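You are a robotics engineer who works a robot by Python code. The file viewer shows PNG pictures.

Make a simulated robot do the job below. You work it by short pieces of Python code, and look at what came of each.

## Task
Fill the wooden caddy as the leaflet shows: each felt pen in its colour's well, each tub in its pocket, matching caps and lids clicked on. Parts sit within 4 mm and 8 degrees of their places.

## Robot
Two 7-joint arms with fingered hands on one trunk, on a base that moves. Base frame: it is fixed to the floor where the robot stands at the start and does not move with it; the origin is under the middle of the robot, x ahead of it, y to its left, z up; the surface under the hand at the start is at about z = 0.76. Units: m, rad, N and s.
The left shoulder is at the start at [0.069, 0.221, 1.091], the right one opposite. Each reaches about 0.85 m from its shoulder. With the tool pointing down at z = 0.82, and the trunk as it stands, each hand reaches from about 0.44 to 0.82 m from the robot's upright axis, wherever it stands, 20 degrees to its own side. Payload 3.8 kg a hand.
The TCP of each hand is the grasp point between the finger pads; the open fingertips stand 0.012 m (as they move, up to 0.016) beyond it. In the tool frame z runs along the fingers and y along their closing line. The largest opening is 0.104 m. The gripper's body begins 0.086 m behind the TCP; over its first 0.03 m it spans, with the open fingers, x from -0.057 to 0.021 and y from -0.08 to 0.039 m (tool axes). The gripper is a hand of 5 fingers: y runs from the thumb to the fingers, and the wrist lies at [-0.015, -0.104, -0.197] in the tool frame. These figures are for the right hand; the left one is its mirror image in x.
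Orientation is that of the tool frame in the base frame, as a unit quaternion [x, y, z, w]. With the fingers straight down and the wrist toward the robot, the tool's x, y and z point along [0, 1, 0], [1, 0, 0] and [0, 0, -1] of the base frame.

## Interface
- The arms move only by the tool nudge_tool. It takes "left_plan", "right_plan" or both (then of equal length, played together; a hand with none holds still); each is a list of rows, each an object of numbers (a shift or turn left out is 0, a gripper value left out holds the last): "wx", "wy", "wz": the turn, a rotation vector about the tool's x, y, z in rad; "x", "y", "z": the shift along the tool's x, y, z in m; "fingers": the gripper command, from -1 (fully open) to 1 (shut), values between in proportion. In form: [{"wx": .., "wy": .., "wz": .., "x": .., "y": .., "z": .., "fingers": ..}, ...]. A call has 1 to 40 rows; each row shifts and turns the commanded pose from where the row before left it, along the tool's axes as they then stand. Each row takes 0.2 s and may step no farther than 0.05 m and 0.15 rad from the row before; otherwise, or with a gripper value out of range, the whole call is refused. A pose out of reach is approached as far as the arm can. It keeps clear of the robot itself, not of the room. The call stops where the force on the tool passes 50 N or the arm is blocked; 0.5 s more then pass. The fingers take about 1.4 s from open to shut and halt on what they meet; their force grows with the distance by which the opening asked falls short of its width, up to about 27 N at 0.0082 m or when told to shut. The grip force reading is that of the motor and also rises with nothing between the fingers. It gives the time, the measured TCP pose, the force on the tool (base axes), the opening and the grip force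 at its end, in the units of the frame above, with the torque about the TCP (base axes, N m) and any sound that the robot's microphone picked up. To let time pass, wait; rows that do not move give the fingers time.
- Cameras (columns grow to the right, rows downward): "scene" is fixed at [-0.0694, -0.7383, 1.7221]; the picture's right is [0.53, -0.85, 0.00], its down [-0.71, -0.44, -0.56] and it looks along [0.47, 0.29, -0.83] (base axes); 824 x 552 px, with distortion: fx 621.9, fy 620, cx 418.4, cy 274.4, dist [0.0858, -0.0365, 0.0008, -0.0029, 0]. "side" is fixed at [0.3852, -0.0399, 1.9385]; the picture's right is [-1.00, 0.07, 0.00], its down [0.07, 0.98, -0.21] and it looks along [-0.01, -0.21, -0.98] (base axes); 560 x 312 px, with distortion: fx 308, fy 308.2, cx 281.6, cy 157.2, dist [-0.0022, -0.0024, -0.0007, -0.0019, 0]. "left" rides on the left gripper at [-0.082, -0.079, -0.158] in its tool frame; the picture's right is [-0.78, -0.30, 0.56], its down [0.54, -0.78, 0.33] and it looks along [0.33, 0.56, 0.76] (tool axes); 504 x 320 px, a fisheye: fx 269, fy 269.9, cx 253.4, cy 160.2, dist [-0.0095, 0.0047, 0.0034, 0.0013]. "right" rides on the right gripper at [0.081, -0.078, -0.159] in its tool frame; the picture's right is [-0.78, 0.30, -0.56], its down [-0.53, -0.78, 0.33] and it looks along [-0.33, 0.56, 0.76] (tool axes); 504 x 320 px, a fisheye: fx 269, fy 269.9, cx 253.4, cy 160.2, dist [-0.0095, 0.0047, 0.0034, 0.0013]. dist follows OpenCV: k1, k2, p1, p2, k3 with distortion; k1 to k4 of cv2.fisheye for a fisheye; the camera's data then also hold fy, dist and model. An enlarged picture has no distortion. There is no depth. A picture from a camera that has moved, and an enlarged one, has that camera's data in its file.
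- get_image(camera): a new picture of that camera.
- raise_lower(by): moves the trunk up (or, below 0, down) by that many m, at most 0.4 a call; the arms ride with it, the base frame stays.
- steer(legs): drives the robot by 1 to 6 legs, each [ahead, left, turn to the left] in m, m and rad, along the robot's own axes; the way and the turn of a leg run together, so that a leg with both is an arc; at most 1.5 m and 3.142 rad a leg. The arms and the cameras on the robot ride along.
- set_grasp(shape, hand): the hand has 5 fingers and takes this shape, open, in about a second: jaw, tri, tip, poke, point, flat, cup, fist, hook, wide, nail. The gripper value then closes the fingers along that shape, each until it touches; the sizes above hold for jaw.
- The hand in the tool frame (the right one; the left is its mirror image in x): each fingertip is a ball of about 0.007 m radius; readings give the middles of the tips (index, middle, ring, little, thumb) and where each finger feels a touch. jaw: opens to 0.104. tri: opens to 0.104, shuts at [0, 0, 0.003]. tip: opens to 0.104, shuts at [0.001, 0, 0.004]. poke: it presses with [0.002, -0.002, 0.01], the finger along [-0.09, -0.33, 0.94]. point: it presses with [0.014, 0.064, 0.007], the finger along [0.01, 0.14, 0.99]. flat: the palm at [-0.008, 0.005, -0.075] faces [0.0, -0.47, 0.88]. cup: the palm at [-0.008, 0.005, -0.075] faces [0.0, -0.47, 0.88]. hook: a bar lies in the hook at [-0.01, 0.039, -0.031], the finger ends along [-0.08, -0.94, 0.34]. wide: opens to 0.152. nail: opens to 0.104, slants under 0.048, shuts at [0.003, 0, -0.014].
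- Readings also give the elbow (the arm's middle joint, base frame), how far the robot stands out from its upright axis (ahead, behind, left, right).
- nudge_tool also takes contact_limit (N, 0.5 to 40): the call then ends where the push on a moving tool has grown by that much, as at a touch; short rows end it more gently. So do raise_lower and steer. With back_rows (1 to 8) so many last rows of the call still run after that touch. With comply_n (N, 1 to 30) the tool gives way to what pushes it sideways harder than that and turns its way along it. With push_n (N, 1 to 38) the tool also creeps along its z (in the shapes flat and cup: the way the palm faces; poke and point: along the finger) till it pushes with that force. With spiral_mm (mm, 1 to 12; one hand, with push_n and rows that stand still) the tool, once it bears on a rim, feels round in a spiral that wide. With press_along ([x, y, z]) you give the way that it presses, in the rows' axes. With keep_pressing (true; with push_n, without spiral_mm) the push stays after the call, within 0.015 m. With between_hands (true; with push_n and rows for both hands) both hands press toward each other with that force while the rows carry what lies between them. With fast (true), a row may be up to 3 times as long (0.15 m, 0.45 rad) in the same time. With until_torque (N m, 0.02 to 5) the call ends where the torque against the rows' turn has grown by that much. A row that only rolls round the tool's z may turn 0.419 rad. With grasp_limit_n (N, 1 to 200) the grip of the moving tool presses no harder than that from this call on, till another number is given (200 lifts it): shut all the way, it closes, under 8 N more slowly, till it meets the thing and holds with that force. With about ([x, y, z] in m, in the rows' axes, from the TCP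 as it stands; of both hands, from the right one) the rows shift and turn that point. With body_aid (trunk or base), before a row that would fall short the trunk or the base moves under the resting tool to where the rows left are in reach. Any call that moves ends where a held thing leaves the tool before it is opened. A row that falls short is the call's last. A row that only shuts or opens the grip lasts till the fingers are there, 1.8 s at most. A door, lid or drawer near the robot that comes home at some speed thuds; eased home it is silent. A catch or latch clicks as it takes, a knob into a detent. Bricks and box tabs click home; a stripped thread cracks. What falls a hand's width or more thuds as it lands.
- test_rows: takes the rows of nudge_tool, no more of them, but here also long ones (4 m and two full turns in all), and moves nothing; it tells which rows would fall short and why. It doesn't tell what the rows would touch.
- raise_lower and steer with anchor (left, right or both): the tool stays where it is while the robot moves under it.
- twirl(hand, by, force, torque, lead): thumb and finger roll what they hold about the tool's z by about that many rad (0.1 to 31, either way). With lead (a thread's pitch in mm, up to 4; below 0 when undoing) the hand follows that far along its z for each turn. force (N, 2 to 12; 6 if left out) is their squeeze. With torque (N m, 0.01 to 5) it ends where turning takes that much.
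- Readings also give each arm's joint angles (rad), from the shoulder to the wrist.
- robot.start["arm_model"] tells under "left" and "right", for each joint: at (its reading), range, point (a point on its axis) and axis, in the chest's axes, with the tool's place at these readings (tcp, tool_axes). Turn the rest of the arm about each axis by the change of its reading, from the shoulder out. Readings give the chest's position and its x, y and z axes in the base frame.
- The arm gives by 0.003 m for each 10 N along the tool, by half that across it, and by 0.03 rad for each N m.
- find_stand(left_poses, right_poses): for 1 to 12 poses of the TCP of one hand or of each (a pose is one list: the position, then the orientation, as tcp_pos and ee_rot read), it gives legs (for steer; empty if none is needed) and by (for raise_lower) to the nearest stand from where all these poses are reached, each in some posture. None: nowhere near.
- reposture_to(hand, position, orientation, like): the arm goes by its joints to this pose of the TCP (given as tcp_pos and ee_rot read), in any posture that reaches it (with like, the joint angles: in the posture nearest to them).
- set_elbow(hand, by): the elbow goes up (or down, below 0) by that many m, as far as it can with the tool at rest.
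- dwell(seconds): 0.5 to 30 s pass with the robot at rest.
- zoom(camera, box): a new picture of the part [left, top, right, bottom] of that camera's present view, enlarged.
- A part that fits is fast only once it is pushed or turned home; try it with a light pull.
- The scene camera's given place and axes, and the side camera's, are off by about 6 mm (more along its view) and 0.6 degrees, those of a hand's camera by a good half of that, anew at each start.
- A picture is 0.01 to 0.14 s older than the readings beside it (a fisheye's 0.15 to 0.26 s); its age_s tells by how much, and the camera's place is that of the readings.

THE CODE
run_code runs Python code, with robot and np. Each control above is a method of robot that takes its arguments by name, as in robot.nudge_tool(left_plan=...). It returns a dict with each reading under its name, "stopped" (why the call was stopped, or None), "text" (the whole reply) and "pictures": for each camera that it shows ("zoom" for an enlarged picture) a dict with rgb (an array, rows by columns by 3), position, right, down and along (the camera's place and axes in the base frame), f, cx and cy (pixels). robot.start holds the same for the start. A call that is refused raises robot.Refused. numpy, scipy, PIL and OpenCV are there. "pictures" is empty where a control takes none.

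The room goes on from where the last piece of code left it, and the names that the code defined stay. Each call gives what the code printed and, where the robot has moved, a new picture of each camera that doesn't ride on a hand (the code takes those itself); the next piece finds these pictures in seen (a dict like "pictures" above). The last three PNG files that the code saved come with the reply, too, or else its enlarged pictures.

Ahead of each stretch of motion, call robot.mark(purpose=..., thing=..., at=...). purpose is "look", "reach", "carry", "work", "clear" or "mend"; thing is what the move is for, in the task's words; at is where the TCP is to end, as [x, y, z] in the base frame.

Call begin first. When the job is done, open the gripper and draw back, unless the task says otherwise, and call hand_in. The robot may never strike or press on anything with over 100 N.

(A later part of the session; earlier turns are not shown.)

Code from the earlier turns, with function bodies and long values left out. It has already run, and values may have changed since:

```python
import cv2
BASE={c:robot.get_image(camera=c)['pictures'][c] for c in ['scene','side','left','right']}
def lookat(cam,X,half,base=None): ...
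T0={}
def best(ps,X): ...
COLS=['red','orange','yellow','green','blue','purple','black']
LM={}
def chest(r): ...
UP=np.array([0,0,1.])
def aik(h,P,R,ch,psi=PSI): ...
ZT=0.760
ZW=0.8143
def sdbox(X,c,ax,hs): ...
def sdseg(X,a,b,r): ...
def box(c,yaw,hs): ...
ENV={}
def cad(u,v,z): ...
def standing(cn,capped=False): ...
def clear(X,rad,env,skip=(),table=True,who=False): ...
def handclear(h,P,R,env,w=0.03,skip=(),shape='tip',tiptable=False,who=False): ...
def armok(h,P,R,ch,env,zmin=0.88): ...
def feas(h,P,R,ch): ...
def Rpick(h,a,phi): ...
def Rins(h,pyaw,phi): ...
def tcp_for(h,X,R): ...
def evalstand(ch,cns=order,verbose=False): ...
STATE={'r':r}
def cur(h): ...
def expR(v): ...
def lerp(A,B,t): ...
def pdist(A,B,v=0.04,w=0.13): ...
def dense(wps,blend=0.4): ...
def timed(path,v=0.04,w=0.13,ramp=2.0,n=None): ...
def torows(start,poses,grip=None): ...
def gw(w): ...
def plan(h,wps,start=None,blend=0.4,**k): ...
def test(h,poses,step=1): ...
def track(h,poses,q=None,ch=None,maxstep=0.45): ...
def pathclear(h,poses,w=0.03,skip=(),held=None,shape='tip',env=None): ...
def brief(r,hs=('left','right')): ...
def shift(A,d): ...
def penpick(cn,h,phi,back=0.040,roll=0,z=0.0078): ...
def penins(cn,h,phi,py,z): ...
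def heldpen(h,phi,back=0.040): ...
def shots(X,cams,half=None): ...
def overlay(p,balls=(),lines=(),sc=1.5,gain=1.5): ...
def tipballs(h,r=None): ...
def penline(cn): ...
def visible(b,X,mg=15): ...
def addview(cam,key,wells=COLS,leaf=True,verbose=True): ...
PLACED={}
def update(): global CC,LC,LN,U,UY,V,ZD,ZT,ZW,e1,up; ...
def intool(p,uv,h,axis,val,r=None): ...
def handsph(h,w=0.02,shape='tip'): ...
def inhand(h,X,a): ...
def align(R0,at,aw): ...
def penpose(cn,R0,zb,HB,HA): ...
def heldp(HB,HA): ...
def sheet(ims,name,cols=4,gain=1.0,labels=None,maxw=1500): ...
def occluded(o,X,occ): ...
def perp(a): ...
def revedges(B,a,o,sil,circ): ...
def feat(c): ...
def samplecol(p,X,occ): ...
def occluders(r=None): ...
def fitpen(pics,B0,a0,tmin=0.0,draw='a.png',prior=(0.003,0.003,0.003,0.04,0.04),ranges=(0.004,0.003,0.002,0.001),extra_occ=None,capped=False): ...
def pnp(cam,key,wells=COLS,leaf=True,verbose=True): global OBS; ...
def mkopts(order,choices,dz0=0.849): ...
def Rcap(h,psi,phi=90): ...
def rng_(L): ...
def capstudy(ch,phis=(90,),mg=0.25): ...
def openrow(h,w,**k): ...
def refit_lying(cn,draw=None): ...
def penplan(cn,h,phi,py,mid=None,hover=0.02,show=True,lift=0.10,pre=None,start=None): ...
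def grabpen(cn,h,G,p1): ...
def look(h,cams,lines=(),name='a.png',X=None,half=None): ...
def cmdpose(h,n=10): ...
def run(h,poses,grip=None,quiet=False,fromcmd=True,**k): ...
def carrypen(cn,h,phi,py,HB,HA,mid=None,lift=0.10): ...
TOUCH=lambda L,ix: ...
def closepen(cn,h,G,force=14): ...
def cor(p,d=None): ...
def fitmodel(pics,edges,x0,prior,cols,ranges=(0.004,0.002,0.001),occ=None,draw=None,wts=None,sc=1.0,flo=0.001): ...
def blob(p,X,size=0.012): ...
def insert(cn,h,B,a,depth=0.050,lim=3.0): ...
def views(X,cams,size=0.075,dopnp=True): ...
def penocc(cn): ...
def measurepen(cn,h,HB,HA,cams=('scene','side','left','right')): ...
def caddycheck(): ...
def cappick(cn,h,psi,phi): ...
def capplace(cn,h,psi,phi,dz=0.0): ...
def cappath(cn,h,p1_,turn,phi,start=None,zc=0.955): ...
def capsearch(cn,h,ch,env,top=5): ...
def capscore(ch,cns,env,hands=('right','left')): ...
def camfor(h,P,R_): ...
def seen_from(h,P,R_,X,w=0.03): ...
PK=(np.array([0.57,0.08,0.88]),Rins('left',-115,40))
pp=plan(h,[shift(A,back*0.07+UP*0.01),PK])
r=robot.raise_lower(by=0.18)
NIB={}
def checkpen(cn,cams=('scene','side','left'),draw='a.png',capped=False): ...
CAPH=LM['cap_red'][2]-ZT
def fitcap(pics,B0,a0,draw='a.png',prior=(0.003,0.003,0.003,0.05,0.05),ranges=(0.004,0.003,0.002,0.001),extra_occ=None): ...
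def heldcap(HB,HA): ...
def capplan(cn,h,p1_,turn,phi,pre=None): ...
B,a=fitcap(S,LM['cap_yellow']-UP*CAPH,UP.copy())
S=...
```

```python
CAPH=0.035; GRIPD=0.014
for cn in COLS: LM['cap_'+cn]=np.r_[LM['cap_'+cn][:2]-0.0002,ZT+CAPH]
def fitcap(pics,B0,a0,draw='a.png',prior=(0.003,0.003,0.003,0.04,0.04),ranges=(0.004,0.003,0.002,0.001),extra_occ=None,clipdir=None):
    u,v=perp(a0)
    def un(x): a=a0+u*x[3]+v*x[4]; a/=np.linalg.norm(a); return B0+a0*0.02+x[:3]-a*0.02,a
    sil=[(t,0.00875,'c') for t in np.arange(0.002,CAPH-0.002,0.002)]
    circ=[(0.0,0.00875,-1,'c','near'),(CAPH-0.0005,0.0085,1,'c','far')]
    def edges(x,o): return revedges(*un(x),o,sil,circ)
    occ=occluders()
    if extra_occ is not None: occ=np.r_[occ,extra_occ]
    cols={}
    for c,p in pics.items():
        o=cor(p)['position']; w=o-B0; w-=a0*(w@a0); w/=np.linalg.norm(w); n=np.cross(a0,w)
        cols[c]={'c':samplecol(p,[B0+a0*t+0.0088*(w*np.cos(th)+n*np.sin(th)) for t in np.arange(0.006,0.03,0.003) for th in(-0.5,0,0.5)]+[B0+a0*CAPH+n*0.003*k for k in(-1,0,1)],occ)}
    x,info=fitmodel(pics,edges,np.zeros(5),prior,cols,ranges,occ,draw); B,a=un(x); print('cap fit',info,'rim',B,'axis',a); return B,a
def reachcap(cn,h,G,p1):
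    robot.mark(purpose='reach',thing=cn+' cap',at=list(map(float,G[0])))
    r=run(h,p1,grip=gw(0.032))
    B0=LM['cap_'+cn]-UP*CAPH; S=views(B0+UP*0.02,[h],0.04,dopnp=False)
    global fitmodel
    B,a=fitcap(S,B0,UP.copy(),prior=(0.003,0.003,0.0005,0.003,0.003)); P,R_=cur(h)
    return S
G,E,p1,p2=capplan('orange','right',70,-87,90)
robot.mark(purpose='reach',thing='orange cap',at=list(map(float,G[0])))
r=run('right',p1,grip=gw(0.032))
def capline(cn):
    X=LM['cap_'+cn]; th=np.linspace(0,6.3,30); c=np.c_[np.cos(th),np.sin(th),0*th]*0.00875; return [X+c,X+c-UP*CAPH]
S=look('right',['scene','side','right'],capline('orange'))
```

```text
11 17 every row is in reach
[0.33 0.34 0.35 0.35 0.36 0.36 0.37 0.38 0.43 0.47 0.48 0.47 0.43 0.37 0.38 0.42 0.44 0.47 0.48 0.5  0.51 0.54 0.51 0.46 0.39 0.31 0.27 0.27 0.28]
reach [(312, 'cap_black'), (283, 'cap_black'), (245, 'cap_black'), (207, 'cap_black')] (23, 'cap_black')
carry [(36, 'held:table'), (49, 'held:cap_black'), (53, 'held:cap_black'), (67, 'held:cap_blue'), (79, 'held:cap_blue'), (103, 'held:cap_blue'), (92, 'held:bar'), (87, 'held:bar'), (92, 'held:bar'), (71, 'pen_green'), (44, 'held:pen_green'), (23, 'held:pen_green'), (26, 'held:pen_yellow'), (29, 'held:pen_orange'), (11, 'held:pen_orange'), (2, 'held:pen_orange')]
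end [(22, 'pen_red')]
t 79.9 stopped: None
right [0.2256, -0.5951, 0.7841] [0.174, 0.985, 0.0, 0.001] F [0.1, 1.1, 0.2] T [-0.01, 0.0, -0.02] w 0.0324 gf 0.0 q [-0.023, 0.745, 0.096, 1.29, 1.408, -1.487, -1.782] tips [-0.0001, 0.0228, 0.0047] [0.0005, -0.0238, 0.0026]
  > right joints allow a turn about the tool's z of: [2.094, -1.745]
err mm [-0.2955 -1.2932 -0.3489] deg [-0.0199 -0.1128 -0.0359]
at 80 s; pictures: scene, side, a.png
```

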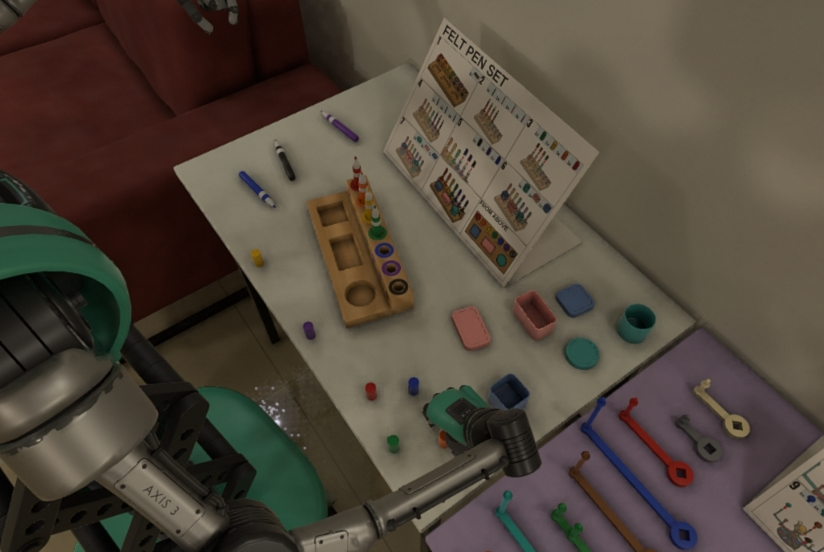

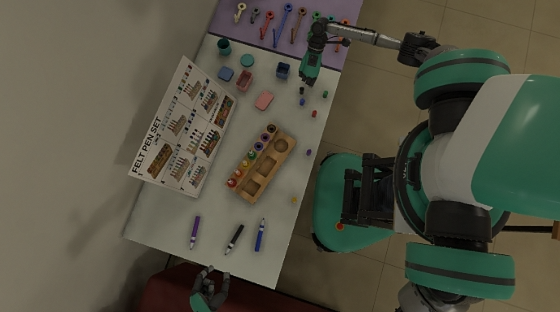

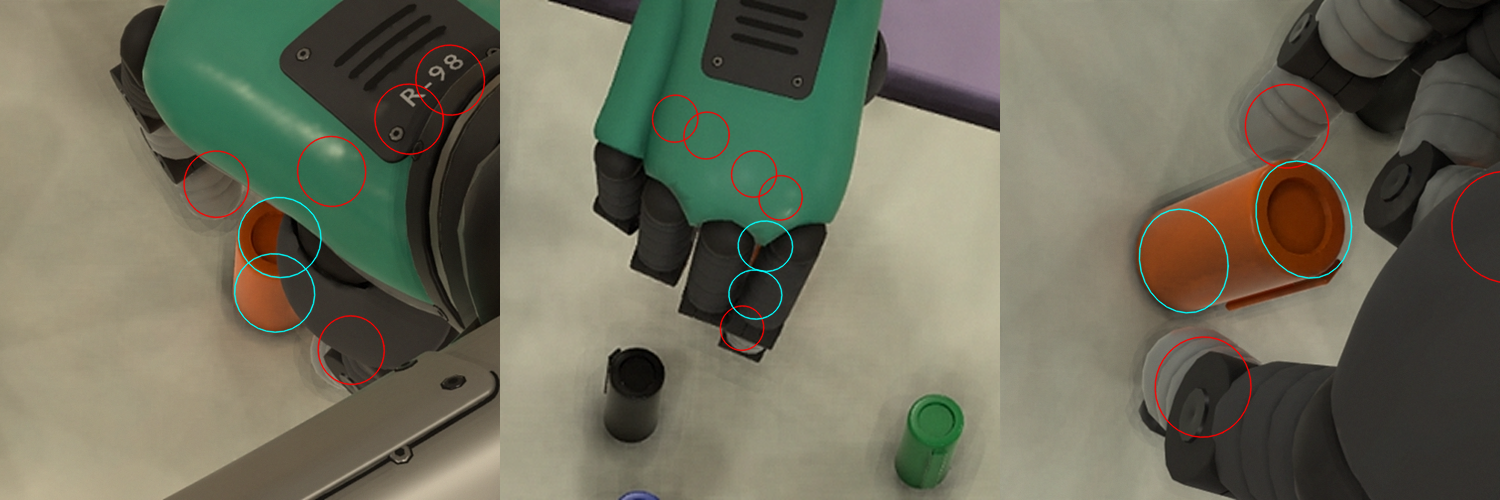

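```python
def closecap(cn,h,force=22):
    r=robot.nudge_tool(**{h+'_plan':[dict(fingers=1.0)]},grasp_limit_n=force); STATE['r']=r; brief(r,(h,))
    t=r[h+'_fingertips']; sep=t[0][1]-t[4][1]; print('tip separation',sep); assert 0.021<sep<0.032
    HB,HA=inhand(h,LM['cap_'+cn]-UP*CAPH,UP); HB[1]=(t[0][1]+t[4][1])/2; return HB,HA
def measurecap(cn,h,HB,HA,cams=('scene','side','left','right')):
    P0,R0=cur(h); S=views(P0+R0@(HB+HA*0.0),cams,0.05)
    B,a=fitcap(S,P0+R0@HB,R0@HA,extra_occ=penocc(cn))
    print('rim-nib',(B-NIB[cn])*1000,'tilt',np.degrees(np.arccos(a[2])),'vs predicted',(B-P0-R0@HB)*1000); return B,a,S
def carrycap(cn,h,p1_,turn,phi):
    G,E,p2=cappath(cn,h,p1_,turn,phi,start=cur(h)); t=test(h,p2+[shift(E,-UP*0.036)]); print(t); assert t.startswith('every row')
    robot.mark(purpose='carry',thing=cn+' cap',at=list(map(float,E[0])))
    return run(h,p2)
HB,HA=closecap('orange','right')
r=carrycap('orange','right',70,-87,90)
B,a,S=measurecap('orange','right',HB,HA)
```

```text
t 81.2 stopped: None
right [0.2256, -0.5952, 0.7843] [0.174, 0.985, 0.0, 0.0] F [0.2, -1.2, -0.3] T [-0.04, 0.04, 0.0] w 0.0142 gf 21.8 q [-0.023, 0.745, 0.096, 1.292, 1.408, -1.487, -1.782] tips [0.0013, 0.0096, 0.0039] [0.0004, -0.0154, 0.0021]
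  > left_mean force: [-0.12, -0.04, 0.17]
  > right_mean force: [0.06, -0.11, 0.15]
  > right_touch: [[-0.0007, 0.0059, 0.0033], -, -, -, [0.0005, -0.0111, 0.0016]]
  > right joints allow a turn about the tool's z of: [2.094, -1.745]
tip separation 0.025
every row is in reach
t 85.1 stopped: None
right [0.5352, -0.2316, 0.9268] [0.803, 0.595, -0.001, -0.001] F [0.3, 0.0, 0.0] T [0.02, -0.04, 0.0] w 0.0109 gf 22.0 q [0.714, 0.063, -0.78, 1.368, 0.033, -1.391, 0.843] tips [0.0018, 0.01, 0.0041] [0.001, -0.0153, 0.0015]
  > right_touch: [[0.0007, 0.0061, 0.004], -, -, -, [0.0011, -0.011, 0.0017]]
  > right joints allow a turn about the tool's z of: [1.222, -1.745]
err mm [ 0.3738 -2.9237  1.6511] deg [0.024  0.1604 0.0748]
left 25 true-read at TCP mm [-0.1173  1.5528 -1.0557] rot deg [-0.0543 -0.017  -0.0372] rms 0.15220812749183726
right 14 true-read at TCP mm [0.1047 0.4371 0.2337] rot deg [ 0.0891 -0.0419  0.0828] rms 0.1559496490131506
cap fit n {'scene': 32, 'side': 14, 'left': 38, 'right': 34} inl 0.93 float {'left': [0.4, 0.3, -0.5], 'right': [1.1, 0.5, 0.2]} rim [ 0.5318 -0.2303  0.9016] axis [ 0.0392 -0.0313  0.9987]
rim-nib [-3.3286 -2.1104  7.1648] tilt 2.8772024224000083 vs predicted [-0.7488 -0.0277 -1.3521]
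at 85 s; pictures: scene, side, a.png
```

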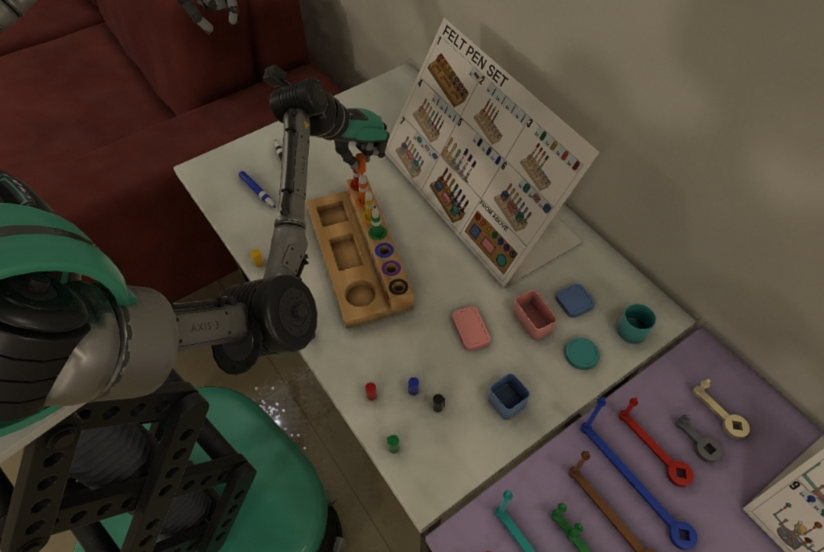

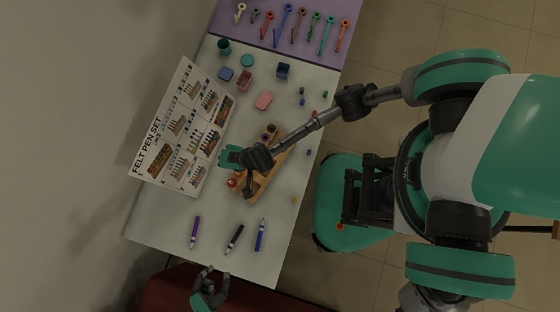

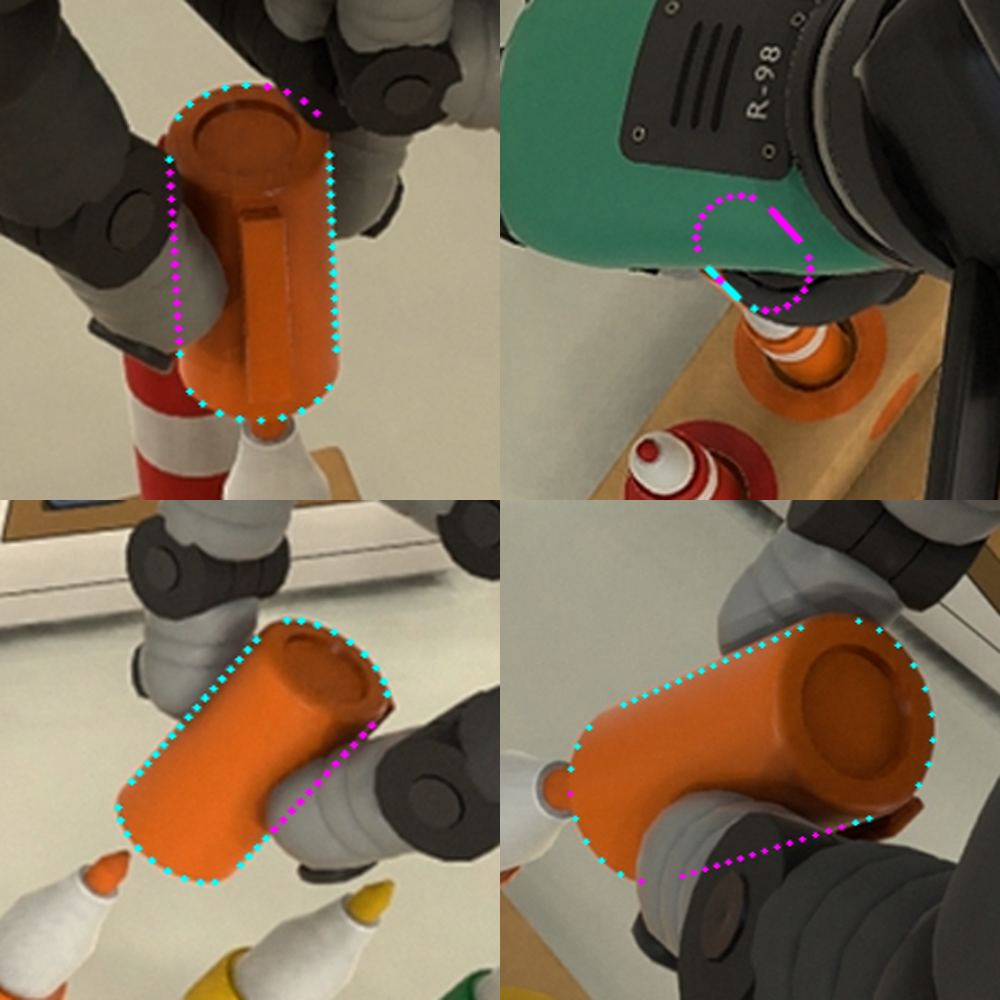

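```python
def cappose(cn,R0,z,HB,HA):
    R_=align(R0,HA,UP); X=(NIB[cn]+LM['well_'+cn])/2; X[2]=z; return X-R_@HB,R_
ZSH=ZW-0.045+0.0967; print('shoulder z',ZSH)
def slidecap(cn,h,B,a,lim=4.0,over=0.002):
    HB,HA=inhand(h,B,a); R_=cur(h)[1]
    A=cappose(cn,R_,min(B[2]-0.002,NIB[cn][2]+0.002),HB,HA); E=cappose(cn,R_,ZSH-over,HB,HA)
    robot.mark(purpose='work',thing=cn+' cap',at=list(map(float,E[0]+UP*over)))
    r=run(h,[A]+[lerp(A,E,t) for t in np.linspace(0,1,7)[1:]],contact_limit=lim); P,R_=cur(h); X=P+R_@HB; print('rim rel. seat',(X-np.r_[LM['well_'+cn][:2],ZSH])*1000); return HB,HA
HB,HA=slidecap('orange','right',B,a)
B,a,S=measurecap('orange','right',HB,HA); print(B[2]-ZSH)
```

```text
shoulder z 0.8671488711853529
cmd far from measured [-0.8242  3.3944 -2.4115]
t 87.0 stopped: None
right [0.538, -0.2272, 0.8928] [0.804, 0.595, 0.004, 0.024] F [0.2, 0.3, 0.5] T [-0.02, -0.02, -0.02] w 0.0109 gf 22.3 q [0.679, 0.054, -0.82, 1.304, -0.042, -1.293, 0.89] tips [0.0018, 0.01, 0.0041] [0.001, -0.0153, 0.0015]
  > right_touch: [[0.001, 0.0056, 0.0036], -, -, -, [0.0001, -0.011, 0.0017]]
  > right joints allow a turn about the tool's z of: [1.047, -1.745]
err mm [0.6919 1.5563 2.3117] deg [-0.1641  0.0828 -0.0704]
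rim rel. seat [0.8845 1.545  0.3139]
left 25 true-read at TCP mm [-0.0794  1.0594 -0.8984] rot deg [-0.0449 -0.0179 -0.0274] rms 0.15328313639980318
right 14 true-read at TCP mm [ 0.9324 -0.1676  0.6058] rot deg [-0.0403 -0.0522  0.0184] rms 0.13605372222935824
cap fit n {'scene': 22, 'side': 8, 'left': 35, 'right': 36} inl 0.93 float {'left': [0.1, 0.2, -0.3], 'right': [0.5, -0.3, 0.4]} rim [ 0.5354 -0.2289  0.8684] axis [0.0056 0.0105 0.9999]
rim-nib [  0.3604  -0.7455 -26.0085] tilt 0.6840710606137399 vs predicted [-0.0669 -2.174   0.9688]
0.0012826883077011741
at 87 s; pictures: scene, side, a.png
```

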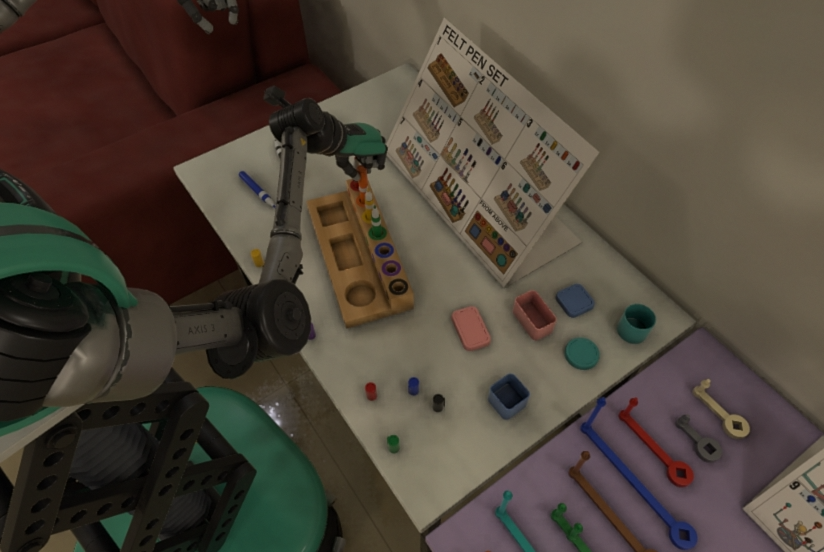

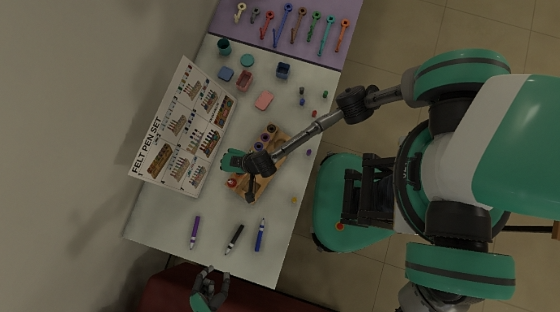

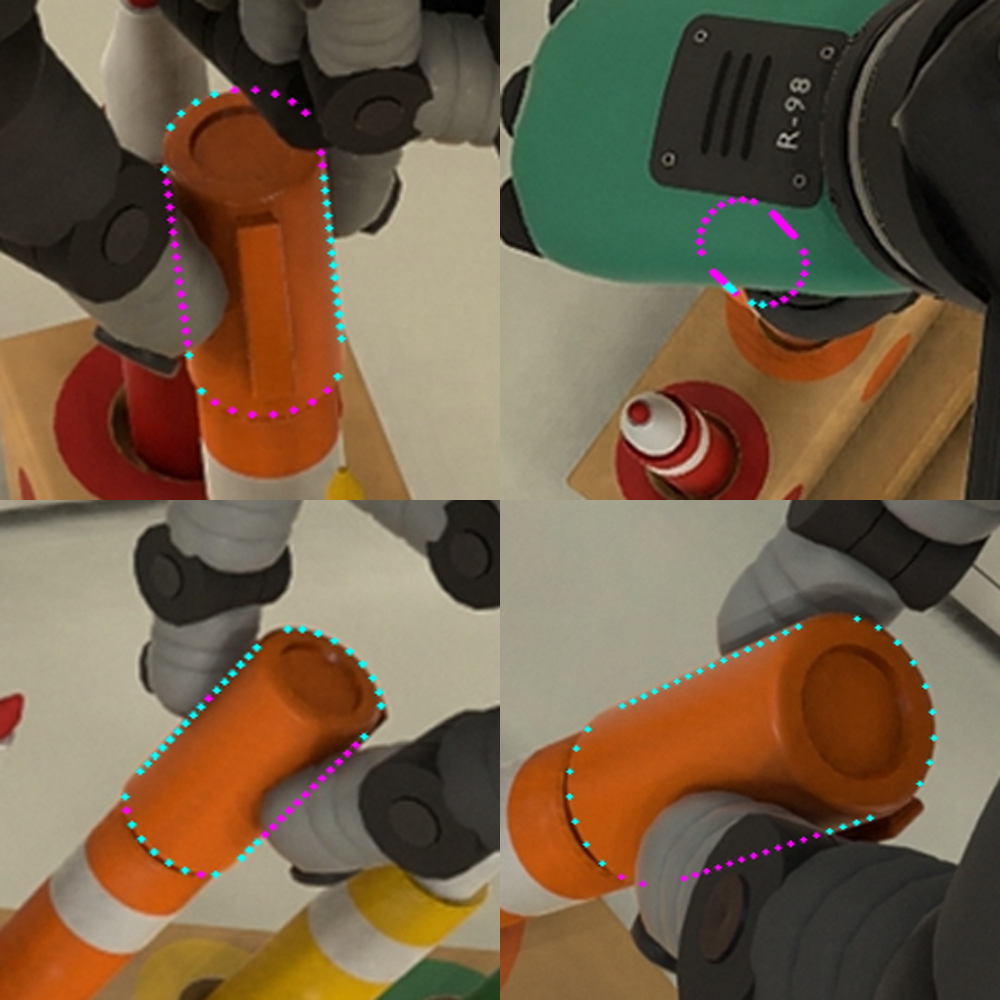

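```python
def press(h,F,n=5,**k):
    P,R_=cur(h); d=R_.T@(-UP)
    r=robot.nudge_tool(**{h+'_plan':[dict(z=0.0)]*n},push_n=F,press_along=[float(x) for x in d],**k); STATE['r']=r; brief(r,(h,)); print('moved mm',(cur(h)[0]-P)*1000); return r
r=press('right',14)
B,a,S=measurecap('orange','right',HB,HA); print(B[2]-ZSH)
```

```text
t 88.1 stopped: None
right [0.538, -0.2288, 0.8888] [0.802, 0.596, 0.01, 0.027] F [-2.3, -0.5, 14.7] T [0.04, 0.05, 0.03] w 0.011 gf 22.0 q [0.674, 0.056, -0.82, 1.297, -0.049, -1.271, 0.895] tips [0.0018, 0.01, 0.0041] [0.001, -0.0153, 0.0015]
  > left_mean force: [-0.21, 0.01, 0.05]
  > right_mean force: [-1.19, -0.18, 8.86]
  > right_touch: [[0.0007, 0.0074, 0.0036], -, -, -, [0.0016, -0.011, 0.0018]]
  > right joints allow a turn about the tool's z of: [0.873, -1.745]
  > heard: snap
moved mm [ 0.  -1.6 -4. ]
left 25 true-read at TCP mm [ 0.2497  0.2712 -0.4325] rot deg [-0.1177 -0.0093 -0.0118] rms 0.15328432910674947
right 14 true-read at TCP mm [-1.0028 -0.3074 -0.0336] rot deg [-0.1108  0.0215 -0.0187] rms 0.13159626210820252
cap fit n {'scene': 20, 'side': 8, 'left': 36, 'right': 34} inl 0.93 float {'left': [-0.1, 0.0, -0.1], 'right': [0.2, 0.1, 0.1]} rim [ 0.5358 -0.2281  0.8664] axis [ 0.0146 -0.0004  0.9999]
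rim-nib [  0.7106   0.089  -28.0758] tilt 0.8374738269950953 vs predicted [-0.0491  0.2143  2.9311]
-0.000784563070959754
at 88 s; pictures: scene, side, a.png
```

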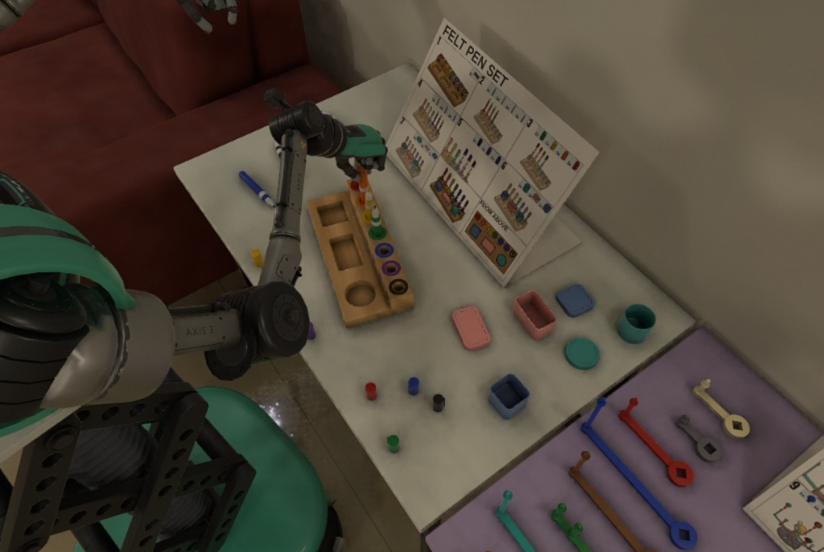

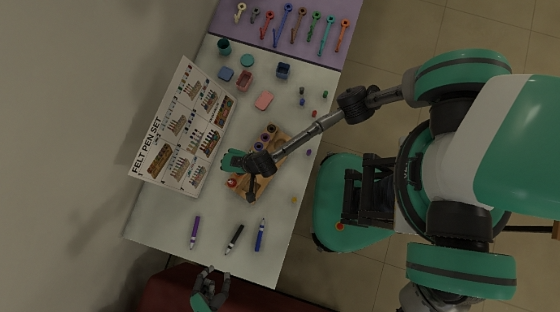

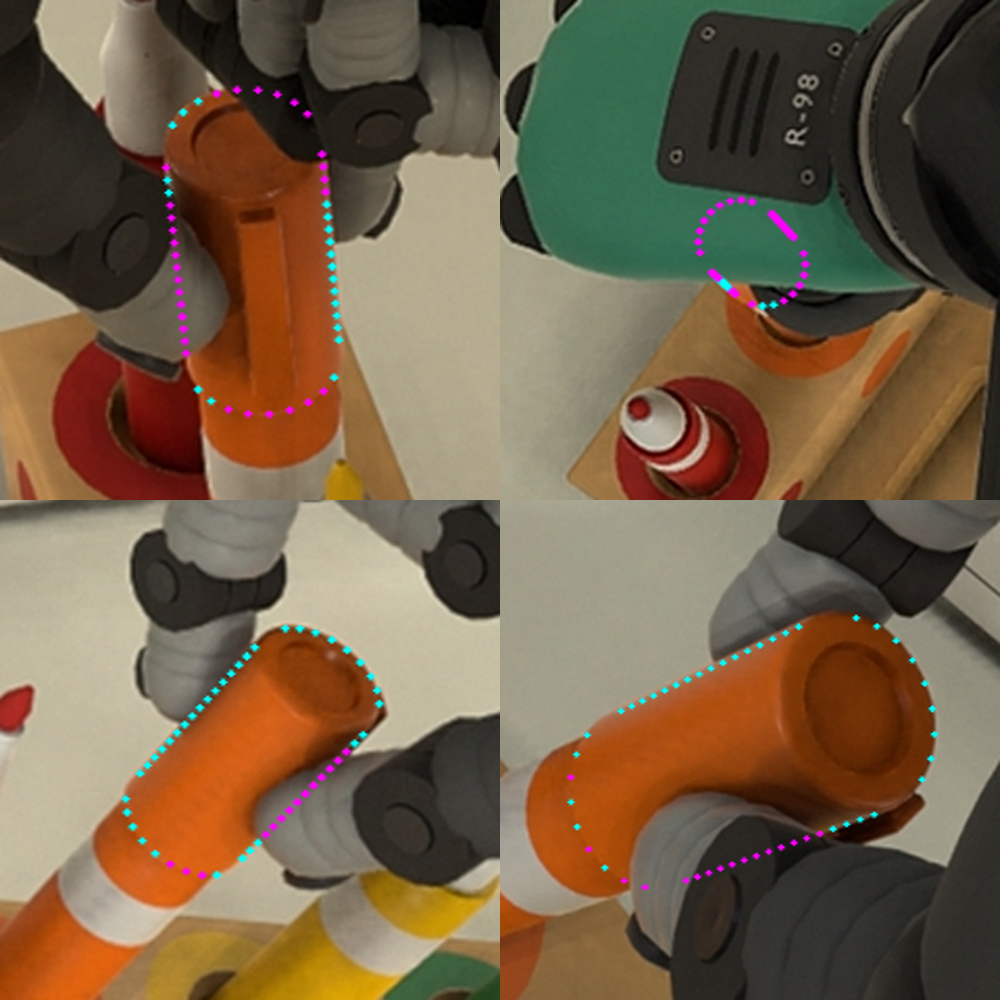

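```python
SEAT=cur('right'); print((cmdpose('right')-SEAT[0])*1000)
T=(SEAT[0]+UP*0.006,SEAT[1])
r=run('right',[T,T],contact_limit=None) if False else run('right',[T,T,T])
S=views(LM['well_orange']+UP*0.045,['scene','left'],0.05,dopnp=False); sheet([np.clip(cv2.resize(p['rgb'],None,fx=600/p['rgb'].shape[0],fy=600/p['rgb'].shape[0])*1.5,0,255) for p in S.values()],'a.png',2)
B_,a_=fitpen(S,LM['well_orange']-UP*0.042,UP.copy(),tmin=0.049,draw='b.png',prior=(0.0005,0.0005,0.004,0.005,0.005),extra_occ=penocc('orange'),capped=True,ranges=(0.004,0.002,0.001)); print((B_-LM['well_orange'])*1000)
```

```text
[ 0.2671  0.3678 -8.2213]
cmd far from measured [ 0.2671  0.3812 -8.2013]
t 88.9 stopped: None
right [0.5386, -0.2293, 0.8946] [0.803, 0.595, 0.007, 0.026] F [-0.1, 0.2, -0.2] T [0.01, -0.05, -0.04] w 0.0109 gf 22.0 q [0.677, 0.058, -0.815, 1.316, -0.042, -1.297, 0.885] tips [0.0005, 0.01, 0.0035] [0.0038, -0.0153, 0.0016]
  > left_mean force: [-0.23, -0.1, -0.28]
  > right_mean force: [0.15, -0.07, -0.18]
  > right_touch: [[0.0009, 0.0076, 0.0047], -, -, -, [0.004, -0.0105, 0.0021]]
  > right joints allow a turn about the tool's z of: [0.873, -1.745]
err mm [ 0.6 -0.5 -0.2] deg [-0.1088  0.3423 -0.1684]
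pen fit n {'scene': 24, 'left': 42} inl 0.83 float {'left': [-1.2, 0.6, 0.2]} butt [ 0.5336 -0.2286  0.7749] axis [0.0123 0.     0.9999]
[ -1.0399  -0.2736 -40.5381]
at 89 s; pictures: scene, side, a.png, b.png
```

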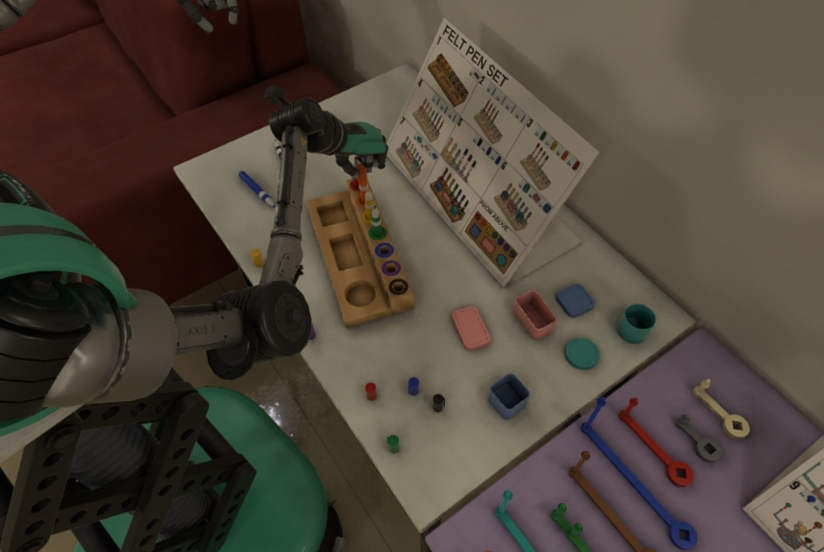

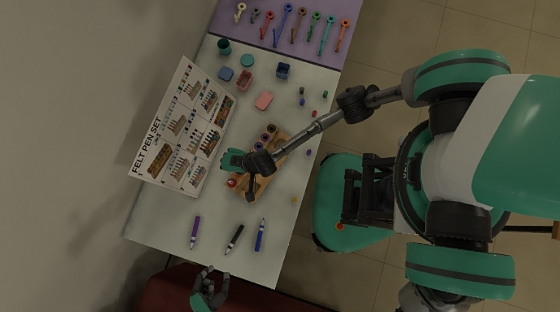

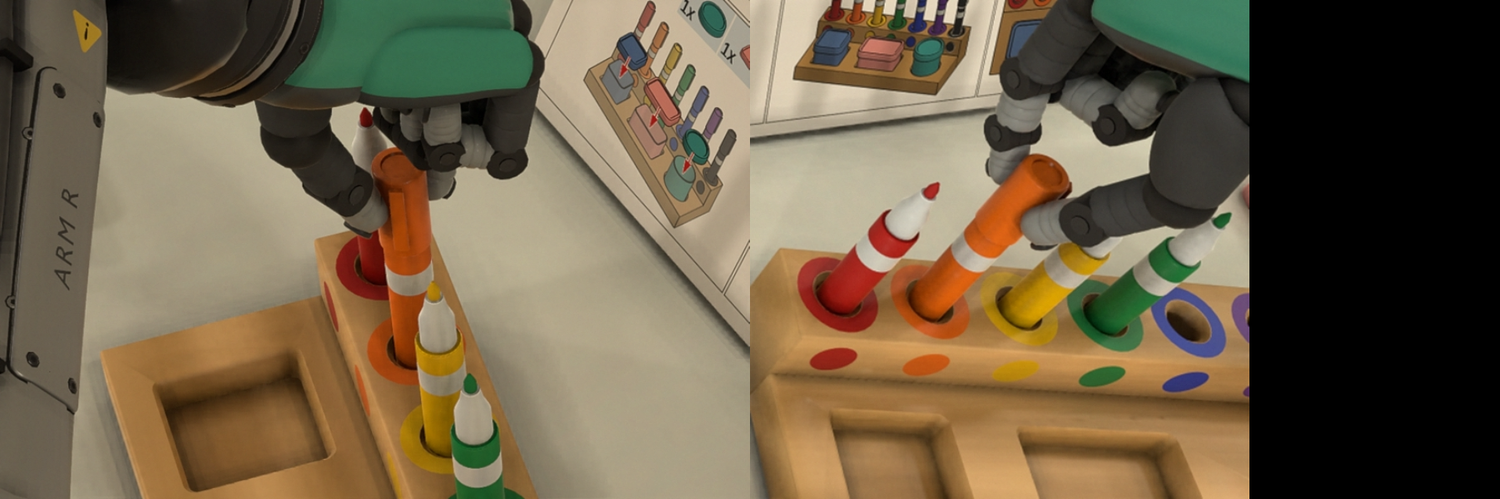

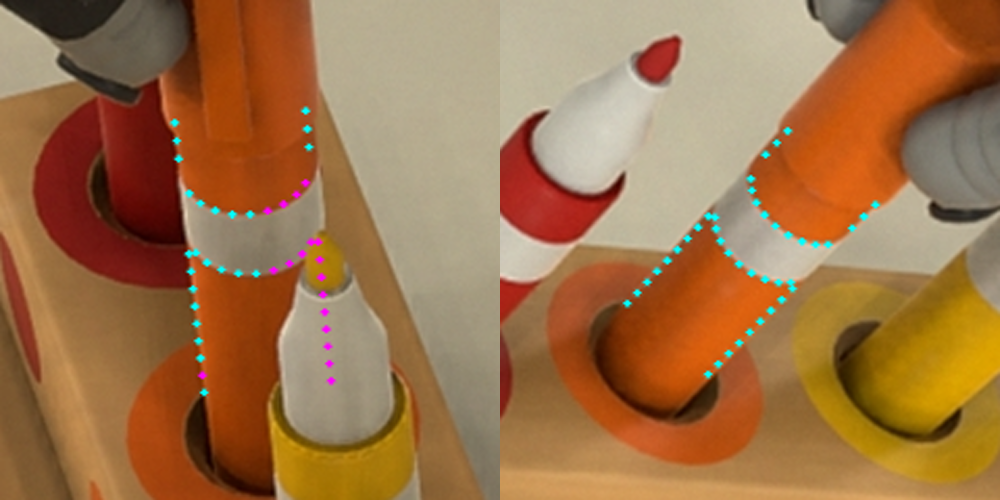

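```python
PLACED['orange']=True; ENV.pop('cap_orange'); update()
A=shift(cur('right'),-UP*0.005)
for opt in [(20,-16,70),(15,-16,75),(112,-16,90)]:
    print(opt); G,E,p1,p2=capplan('red','right',*opt,pre=[shift(A,UP*0.055)])
```

```text
(20, -16, 70)
15 15 every row is in reach
[0.41 0.37 0.41 0.43 0.49 0.53 0.51 0.46 0.44 0.45 0.47 0.53 0.58 0.64 0.63 0.63 0.58 0.54 0.5  0.5  0.49 0.53 0.56 0.54 0.51 0.47 0.42 0.36 0.33
 0.33 0.32]
reach [(0, 'pen_orange'), (18, 'pen_orange'), (27, 'pen_orange'), (23, 'pen_yellow')] (7, 'cap_blue')
carry [(37, 'held:table'), (70, 'held:cap_blue'), (91, 'held:table'), (86, 'held:bar'), (79, 'held:bar'), (84, 'held:bar'), (74, 'pen_green'), (48, 'pen_green'), (31, 'held:pen_green'), (28, 'held:pen_yellow'), (18, 'held:pen_orange'), (21, 'held:pen_orange'), (11, 'held:pen_red'), (2, 'held:pen_red')]
end [(6, 'pen_orange')]
(15, -16, 75)
15 15 every row is in reach
[0.41 0.37 0.4  0.42 0.48 0.53 0.49 0.43 0.4  0.39 0.4  0.44 0.54 0.6  0.6  0.6  0.53 0.44 0.41 0.41 0.42 0.46 0.52 0.54 0.5  0.46 0.4  0.34 0.3
 0.3  0.3 ]
reach [(0, 'pen_orange'), (18, 'pen_orange'), (27, 'pen_orange'), (24, 'pen_yellow')] (13, 'cap_blue')
carry [(37, 'held:table'), (70, 'held:cap_blue'), (91, 'held:table'), (86, 'held:bar'), (79, 'held:bar'), (84, 'held:bar'), (74, 'pen_green'), (47, 'pen_green'), (30, 'held:pen_green'), (28, 'held:pen_yellow'), (18, 'held:pen_orange'), (21, 'held:pen_orange'), (11, 'held:pen_red'), (2, 'held:pen_red')]
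end [(10, 'pen_orange')]
(112, -16, 90)
22 15 right hand would fall short: row 35, 36, 37, 38 (row 35: the arm is stretched; short by 0.016 m and 0.017 rad; the last pose is in reach with the trunk moved by -0.2 m; with body_aid the robot looks for a place from which the rows are in reach)
('no continuous path at', 34, 38)
reach [(0, 'pen_orange'), (19, 'pen_orange'), (25, 'pen_orange'), (26, 'pen_orange')] (16, 'pen_green')
carry [(37, 'held:table'), (70, 'held:cap_blue'), (91, 'held:table'), (86, 'held:bar'), (78, 'held:bar'), (84, 'held:bar'), (81, 'pen_green'), (51, 'held:pen_green'), (30, 'held:pen_green'), (28, 'held:pen_yellow'), (18, 'held:pen_orange'), (21, 'held:pen_orange'), (11, 'held:pen_red'), (2, 'held:pen_red')]
end [(10, 'pen_orange')]
at 89 s; pictures: scene, side
```

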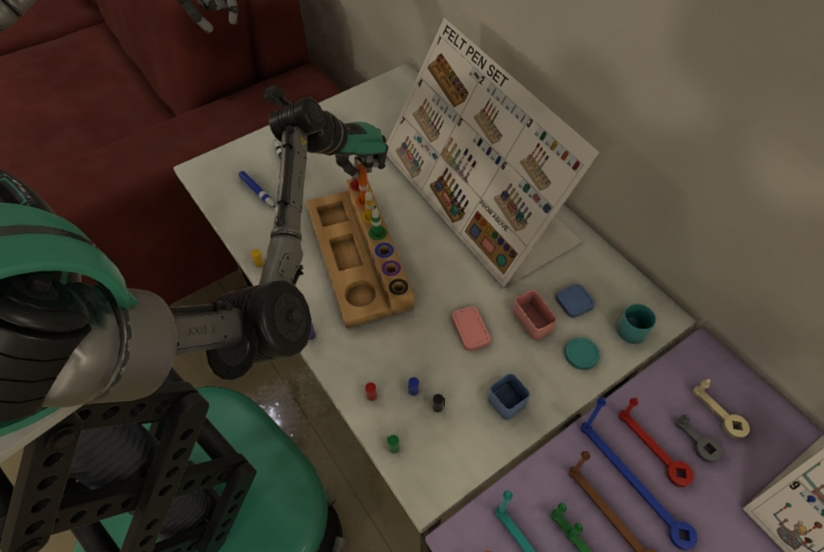

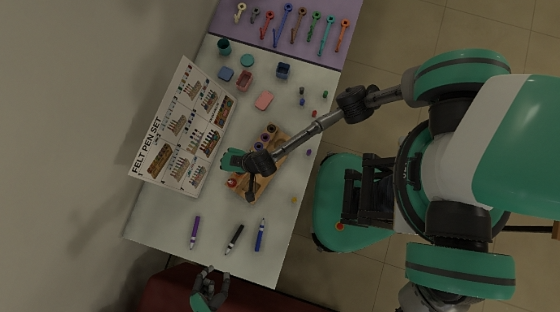

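```python
def letgo(cn,h,dz=0.0052):
    A=shift(cur(h),-UP*dz)
    robot.mark(purpose='clear',thing=cn+' cap',at=list(map(float,A[0]+UP*0.06)))
    st=(cmdpose(h,6),cur(h)[1]); rows=torows(st,[A,A])+[dict(fingers=gw(0.032))]
    r=robot.nudge_tool(**{h+'_plan':rows}); STATE['r']=r; brief(r,(h,)); return cur(h)
OPTC=(10,-16,78)
G,E,p1,p2=capplan('red','right',*OPTC,pre=[shift(A,UP*0.065)])
A=letgo('orange','right')
G,E,p1,p2=capplan('red','right',*OPTC,pre=[shift(A,UP*0.065)])
robot.mark(purpose='reach',thing='red cap',at=list(map(float,G[0])))
r=run('right',p1)
S=look('right',['scene','side','right'],capline('red'))
B_,a_=checkpen('orange',draw='b.png',capped=True)
```

```text
15 15 every row is in reach
[0.45 0.41 0.44 0.47 0.54 0.56 0.47 0.41 0.36 0.34 0.34 0.38 0.47 0.56 0.59 0.56 0.47 0.38 0.35 0.35 0.37 0.41 0.48 0.53 0.49 0.44 0.38 0.32 0.28
 0.28 0.28]
reach [(0, 'pen_orange'), (18, 'pen_orange'), (34, 'pen_orange'), (31, 'pen_yellow')] (18, 'cap_blue')
carry [(37, 'held:table'), (70, 'held:cap_blue'), (91, 'held:table'), (86, 'bar'), (79, 'held:bar'), (84, 'held:bar'), (74, 'pen_green'), (47, 'pen_green'), (30, 'held:pen_green'), (28, 'held:pen_yellow'), (18, 'held:pen_orange'), (21, 'held:pen_orange'), (11, 'held:pen_red'), (2, 'held:pen_red')]
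end [(11, 'pen_orange')]
t 90.8 stopped: None
right [0.539, -0.23, 0.8905] [0.803, 0.595, 0.007, 0.026] F [-0.3, 0.0, -0.5] T [-0.02, 0.0, 0.0] w 0.0321 gf 0.1 q [0.674, 0.056, -0.817, 1.304, -0.047, -1.283, 0.888] tips [-0.0006, 0.0244, 0.0045] [-0.0005, -0.0235, 0.0027]
  > left_mean force: [0.04, -0.03, 0.14]
  > right_mean force: [0.19, 0.11, 0.68]
  > right joints allow a turn about the tool's z of: [0.873, -1.745]
15 15 every row is in reach
[0.45 0.41 0.43 0.46 0.53 0.56 0.48 0.41 0.36 0.34 0.34 0.37 0.47 0.56 0.59 0.56 0.47 0.38 0.35 0.35 0.37 0.41 0.47 0.53 0.49 0.45 0.39 0.32 0.28
 0.28 0.28]
reach [(-1, 'pen_orange'), (15, 'pen_orange'), (34, 'pen_orange'), (33, 'pen_yellow')] (18, 'cap_blue')
carry [(37, 'held:table'), (70, 'held:cap_blue'), (91, 'held:table'), (86, 'bar'), (79, 'held:bar'), (84, 'held:bar'), (74, 'pen_green'), (47, 'pen_green'), (30, 'held:pen_green'), (28, 'held:pen_yellow'), (18, 'held:pen_orange'), (21, 'held:pen_orange'), (11, 'held:pen_red'), (2, 'held:pen_red')]
end [(11, 'pen_orange')]
t 94.3 stopped: None
right [0.2275, -0.4529, 0.7859] [0.639, 0.762, 0.068, -0.081] F [0.4, 0.0, 0.0] T [0.0, 0.03, 0.0] w 0.0322 gf 0.1 q [-0.311, 1.283, -0.487, 1.936, 1.011, -0.284, 0.202] tips [-0.0009, 0.0227, 0.0038] [-0.0005, -0.0235, 0.0027]
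  > right joints allow a turn about the tool's z of: [2.269, 0.0]
err mm [-2.3036 -0.2482  1.5791] deg [0.1399 0.0181 0.0341]
left 27 true-read at TCP mm [-0.9202  0.4123 -2.175 ] rot deg [-0.0473  0.0241  0.0374] rms 0.15693197908511214
pen fit n {'scene': 19, 'side': 34, 'left': 42} inl 0.83 float {'left': [0.2, 0.1, -0.0]} butt [ 0.5335 -0.2277  0.7692] axis [ 0.0049 -0.0069  1.    ]
orange butt rel well [ -1.0979   0.6045 -46.2142] nib rel well [-0.4837 -0.2487 78.2813] tilt 0.48379114589520067
at 94 s; pictures: scene, side, a.png, b.png
```

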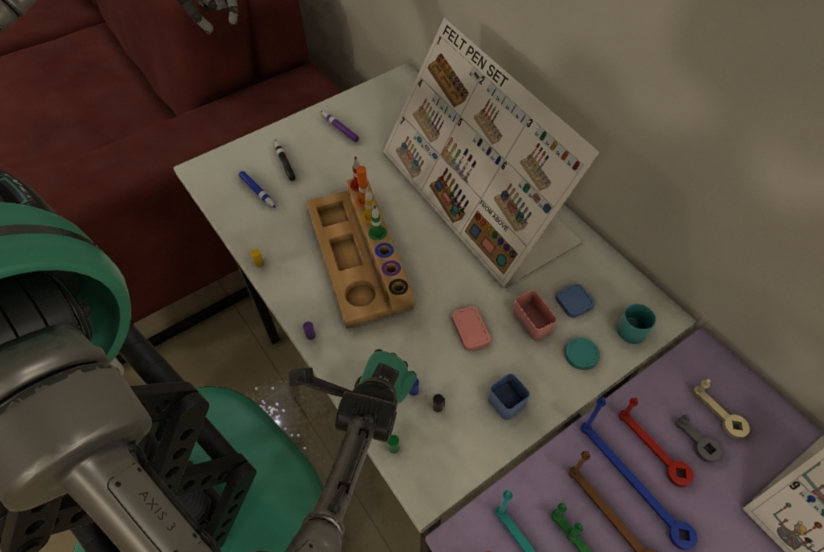

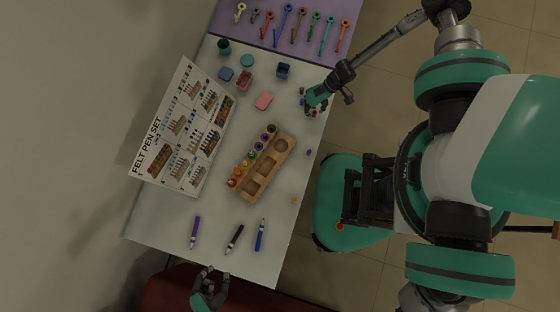

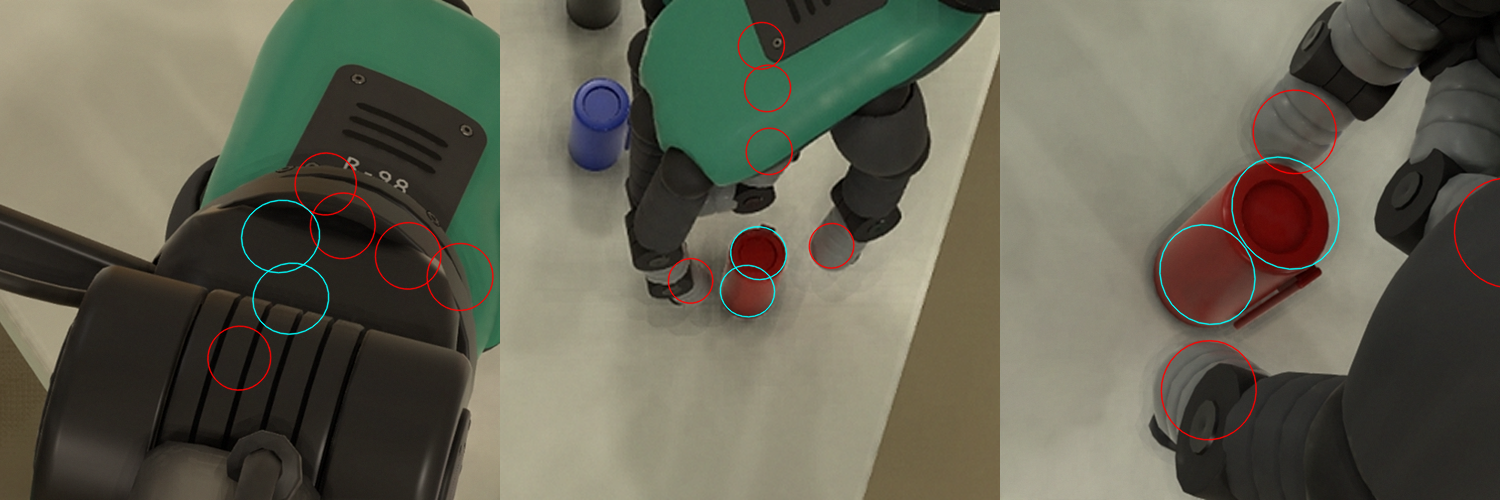

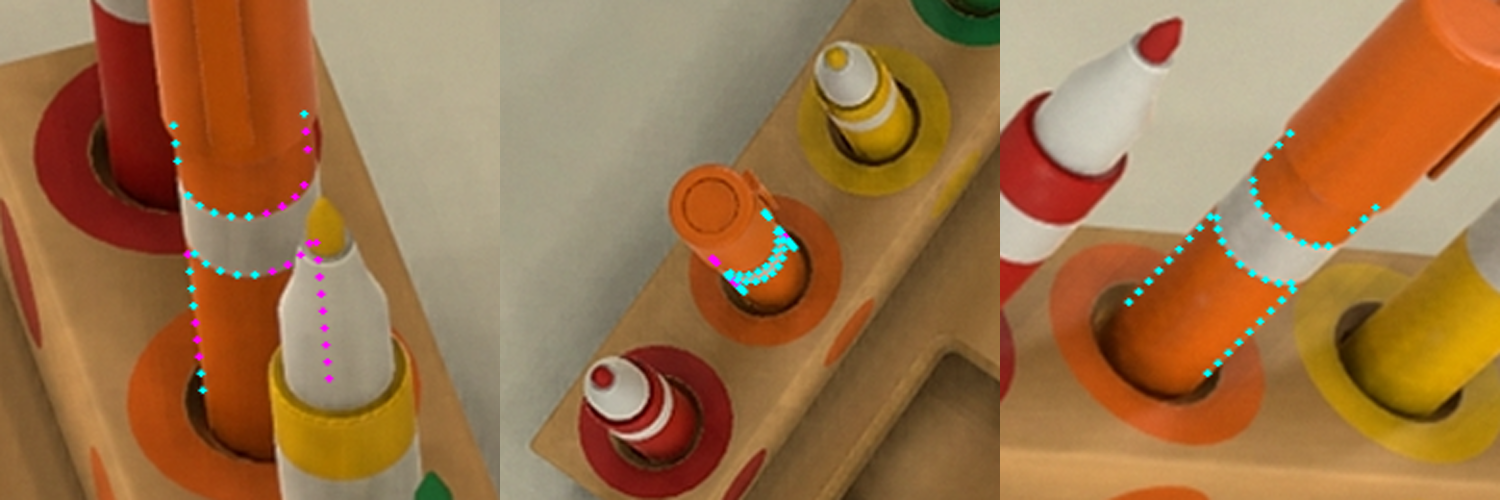

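```python
HB,HA=closecap('red','right')
r=carrycap('red','right',*OPTC)
B,a,S=measurecap('red','right',HB,HA)
```

```text
t 95.8 stopped: None
right [0.2271, -0.4531, 0.7859] [0.64, 0.762, 0.067, -0.081] F [-0.5, 0.6, -0.1] T [0.0, -0.02, 0.01] w 0.0101 gf 22.2 q [-0.314, 1.283, -0.483, 1.936, 1.007, -0.284, 0.206] tips [0.0015, 0.0108, 0.0032] [-0.0001, -0.0154, 0.0032]
  > left_mean force: [0.02, -0.07, -0.12]
  > right_mean force: [0.08, -0.09, -0.07]
  > right_touch: [[0.0004, 0.0068, 0.0046], -, -, -, [0.0, -0.0101, 0.0028]]
  > right joints allow a turn about the tool's z of: [2.269, 0.0]
tip separation 0.0262
every row is in reach
t 99.3 stopped: None
right [0.5632, -0.1962, 0.927] [0.739, 0.666, 0.076, -0.071] F [-1.0, 0.0, -0.9] T [0.02, 0.02, -0.03] w 0.0098 gf 22.3 q [0.768, 0.089, -0.778, 1.265, 0.328, -1.129, 0.709] tips [0.0015, 0.0108, 0.0032] [0.0008, -0.0155, 0.0035]
  > right_touch: [[0.001, 0.007, 0.0038], -, -, -, [0.0005, -0.01, 0.0032]]
  > right joints allow a turn about the tool's z of: [1.222, -1.396]
err mm [1.9999 0.3191 1.9791] deg [-0.0428  0.2179  0.0738]
left 22 true-read at TCP mm [-0.7846  0.7224 -2.4084] rot deg [-0.0456  0.0339  0.0462] rms 0.16740413685499617
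right 9 true-read at TCP mm [ 0.834  -0.3548 -0.3332] rot deg [-0.1335  0.0944  0.1396] rms 0.14643737616783126
cap fit n {'scene': 32, 'side': 35, 'left': 39, 'right': 32} inl 0.85 float {'left': [-0.1, 0.0, -0.1], 'right': [0.5, -0.1, 0.4]} rim [ 0.5594 -0.1954  0.8991] axis [ 0.0321 -0.0149  0.9994]
rim-nib [-1.26    1.1563  4.8715] tilt 2.025537811195355 vs predicted [-1.5018 -0.3235 -2.4754]
at 99 s; pictures: scene, side, a.png
```

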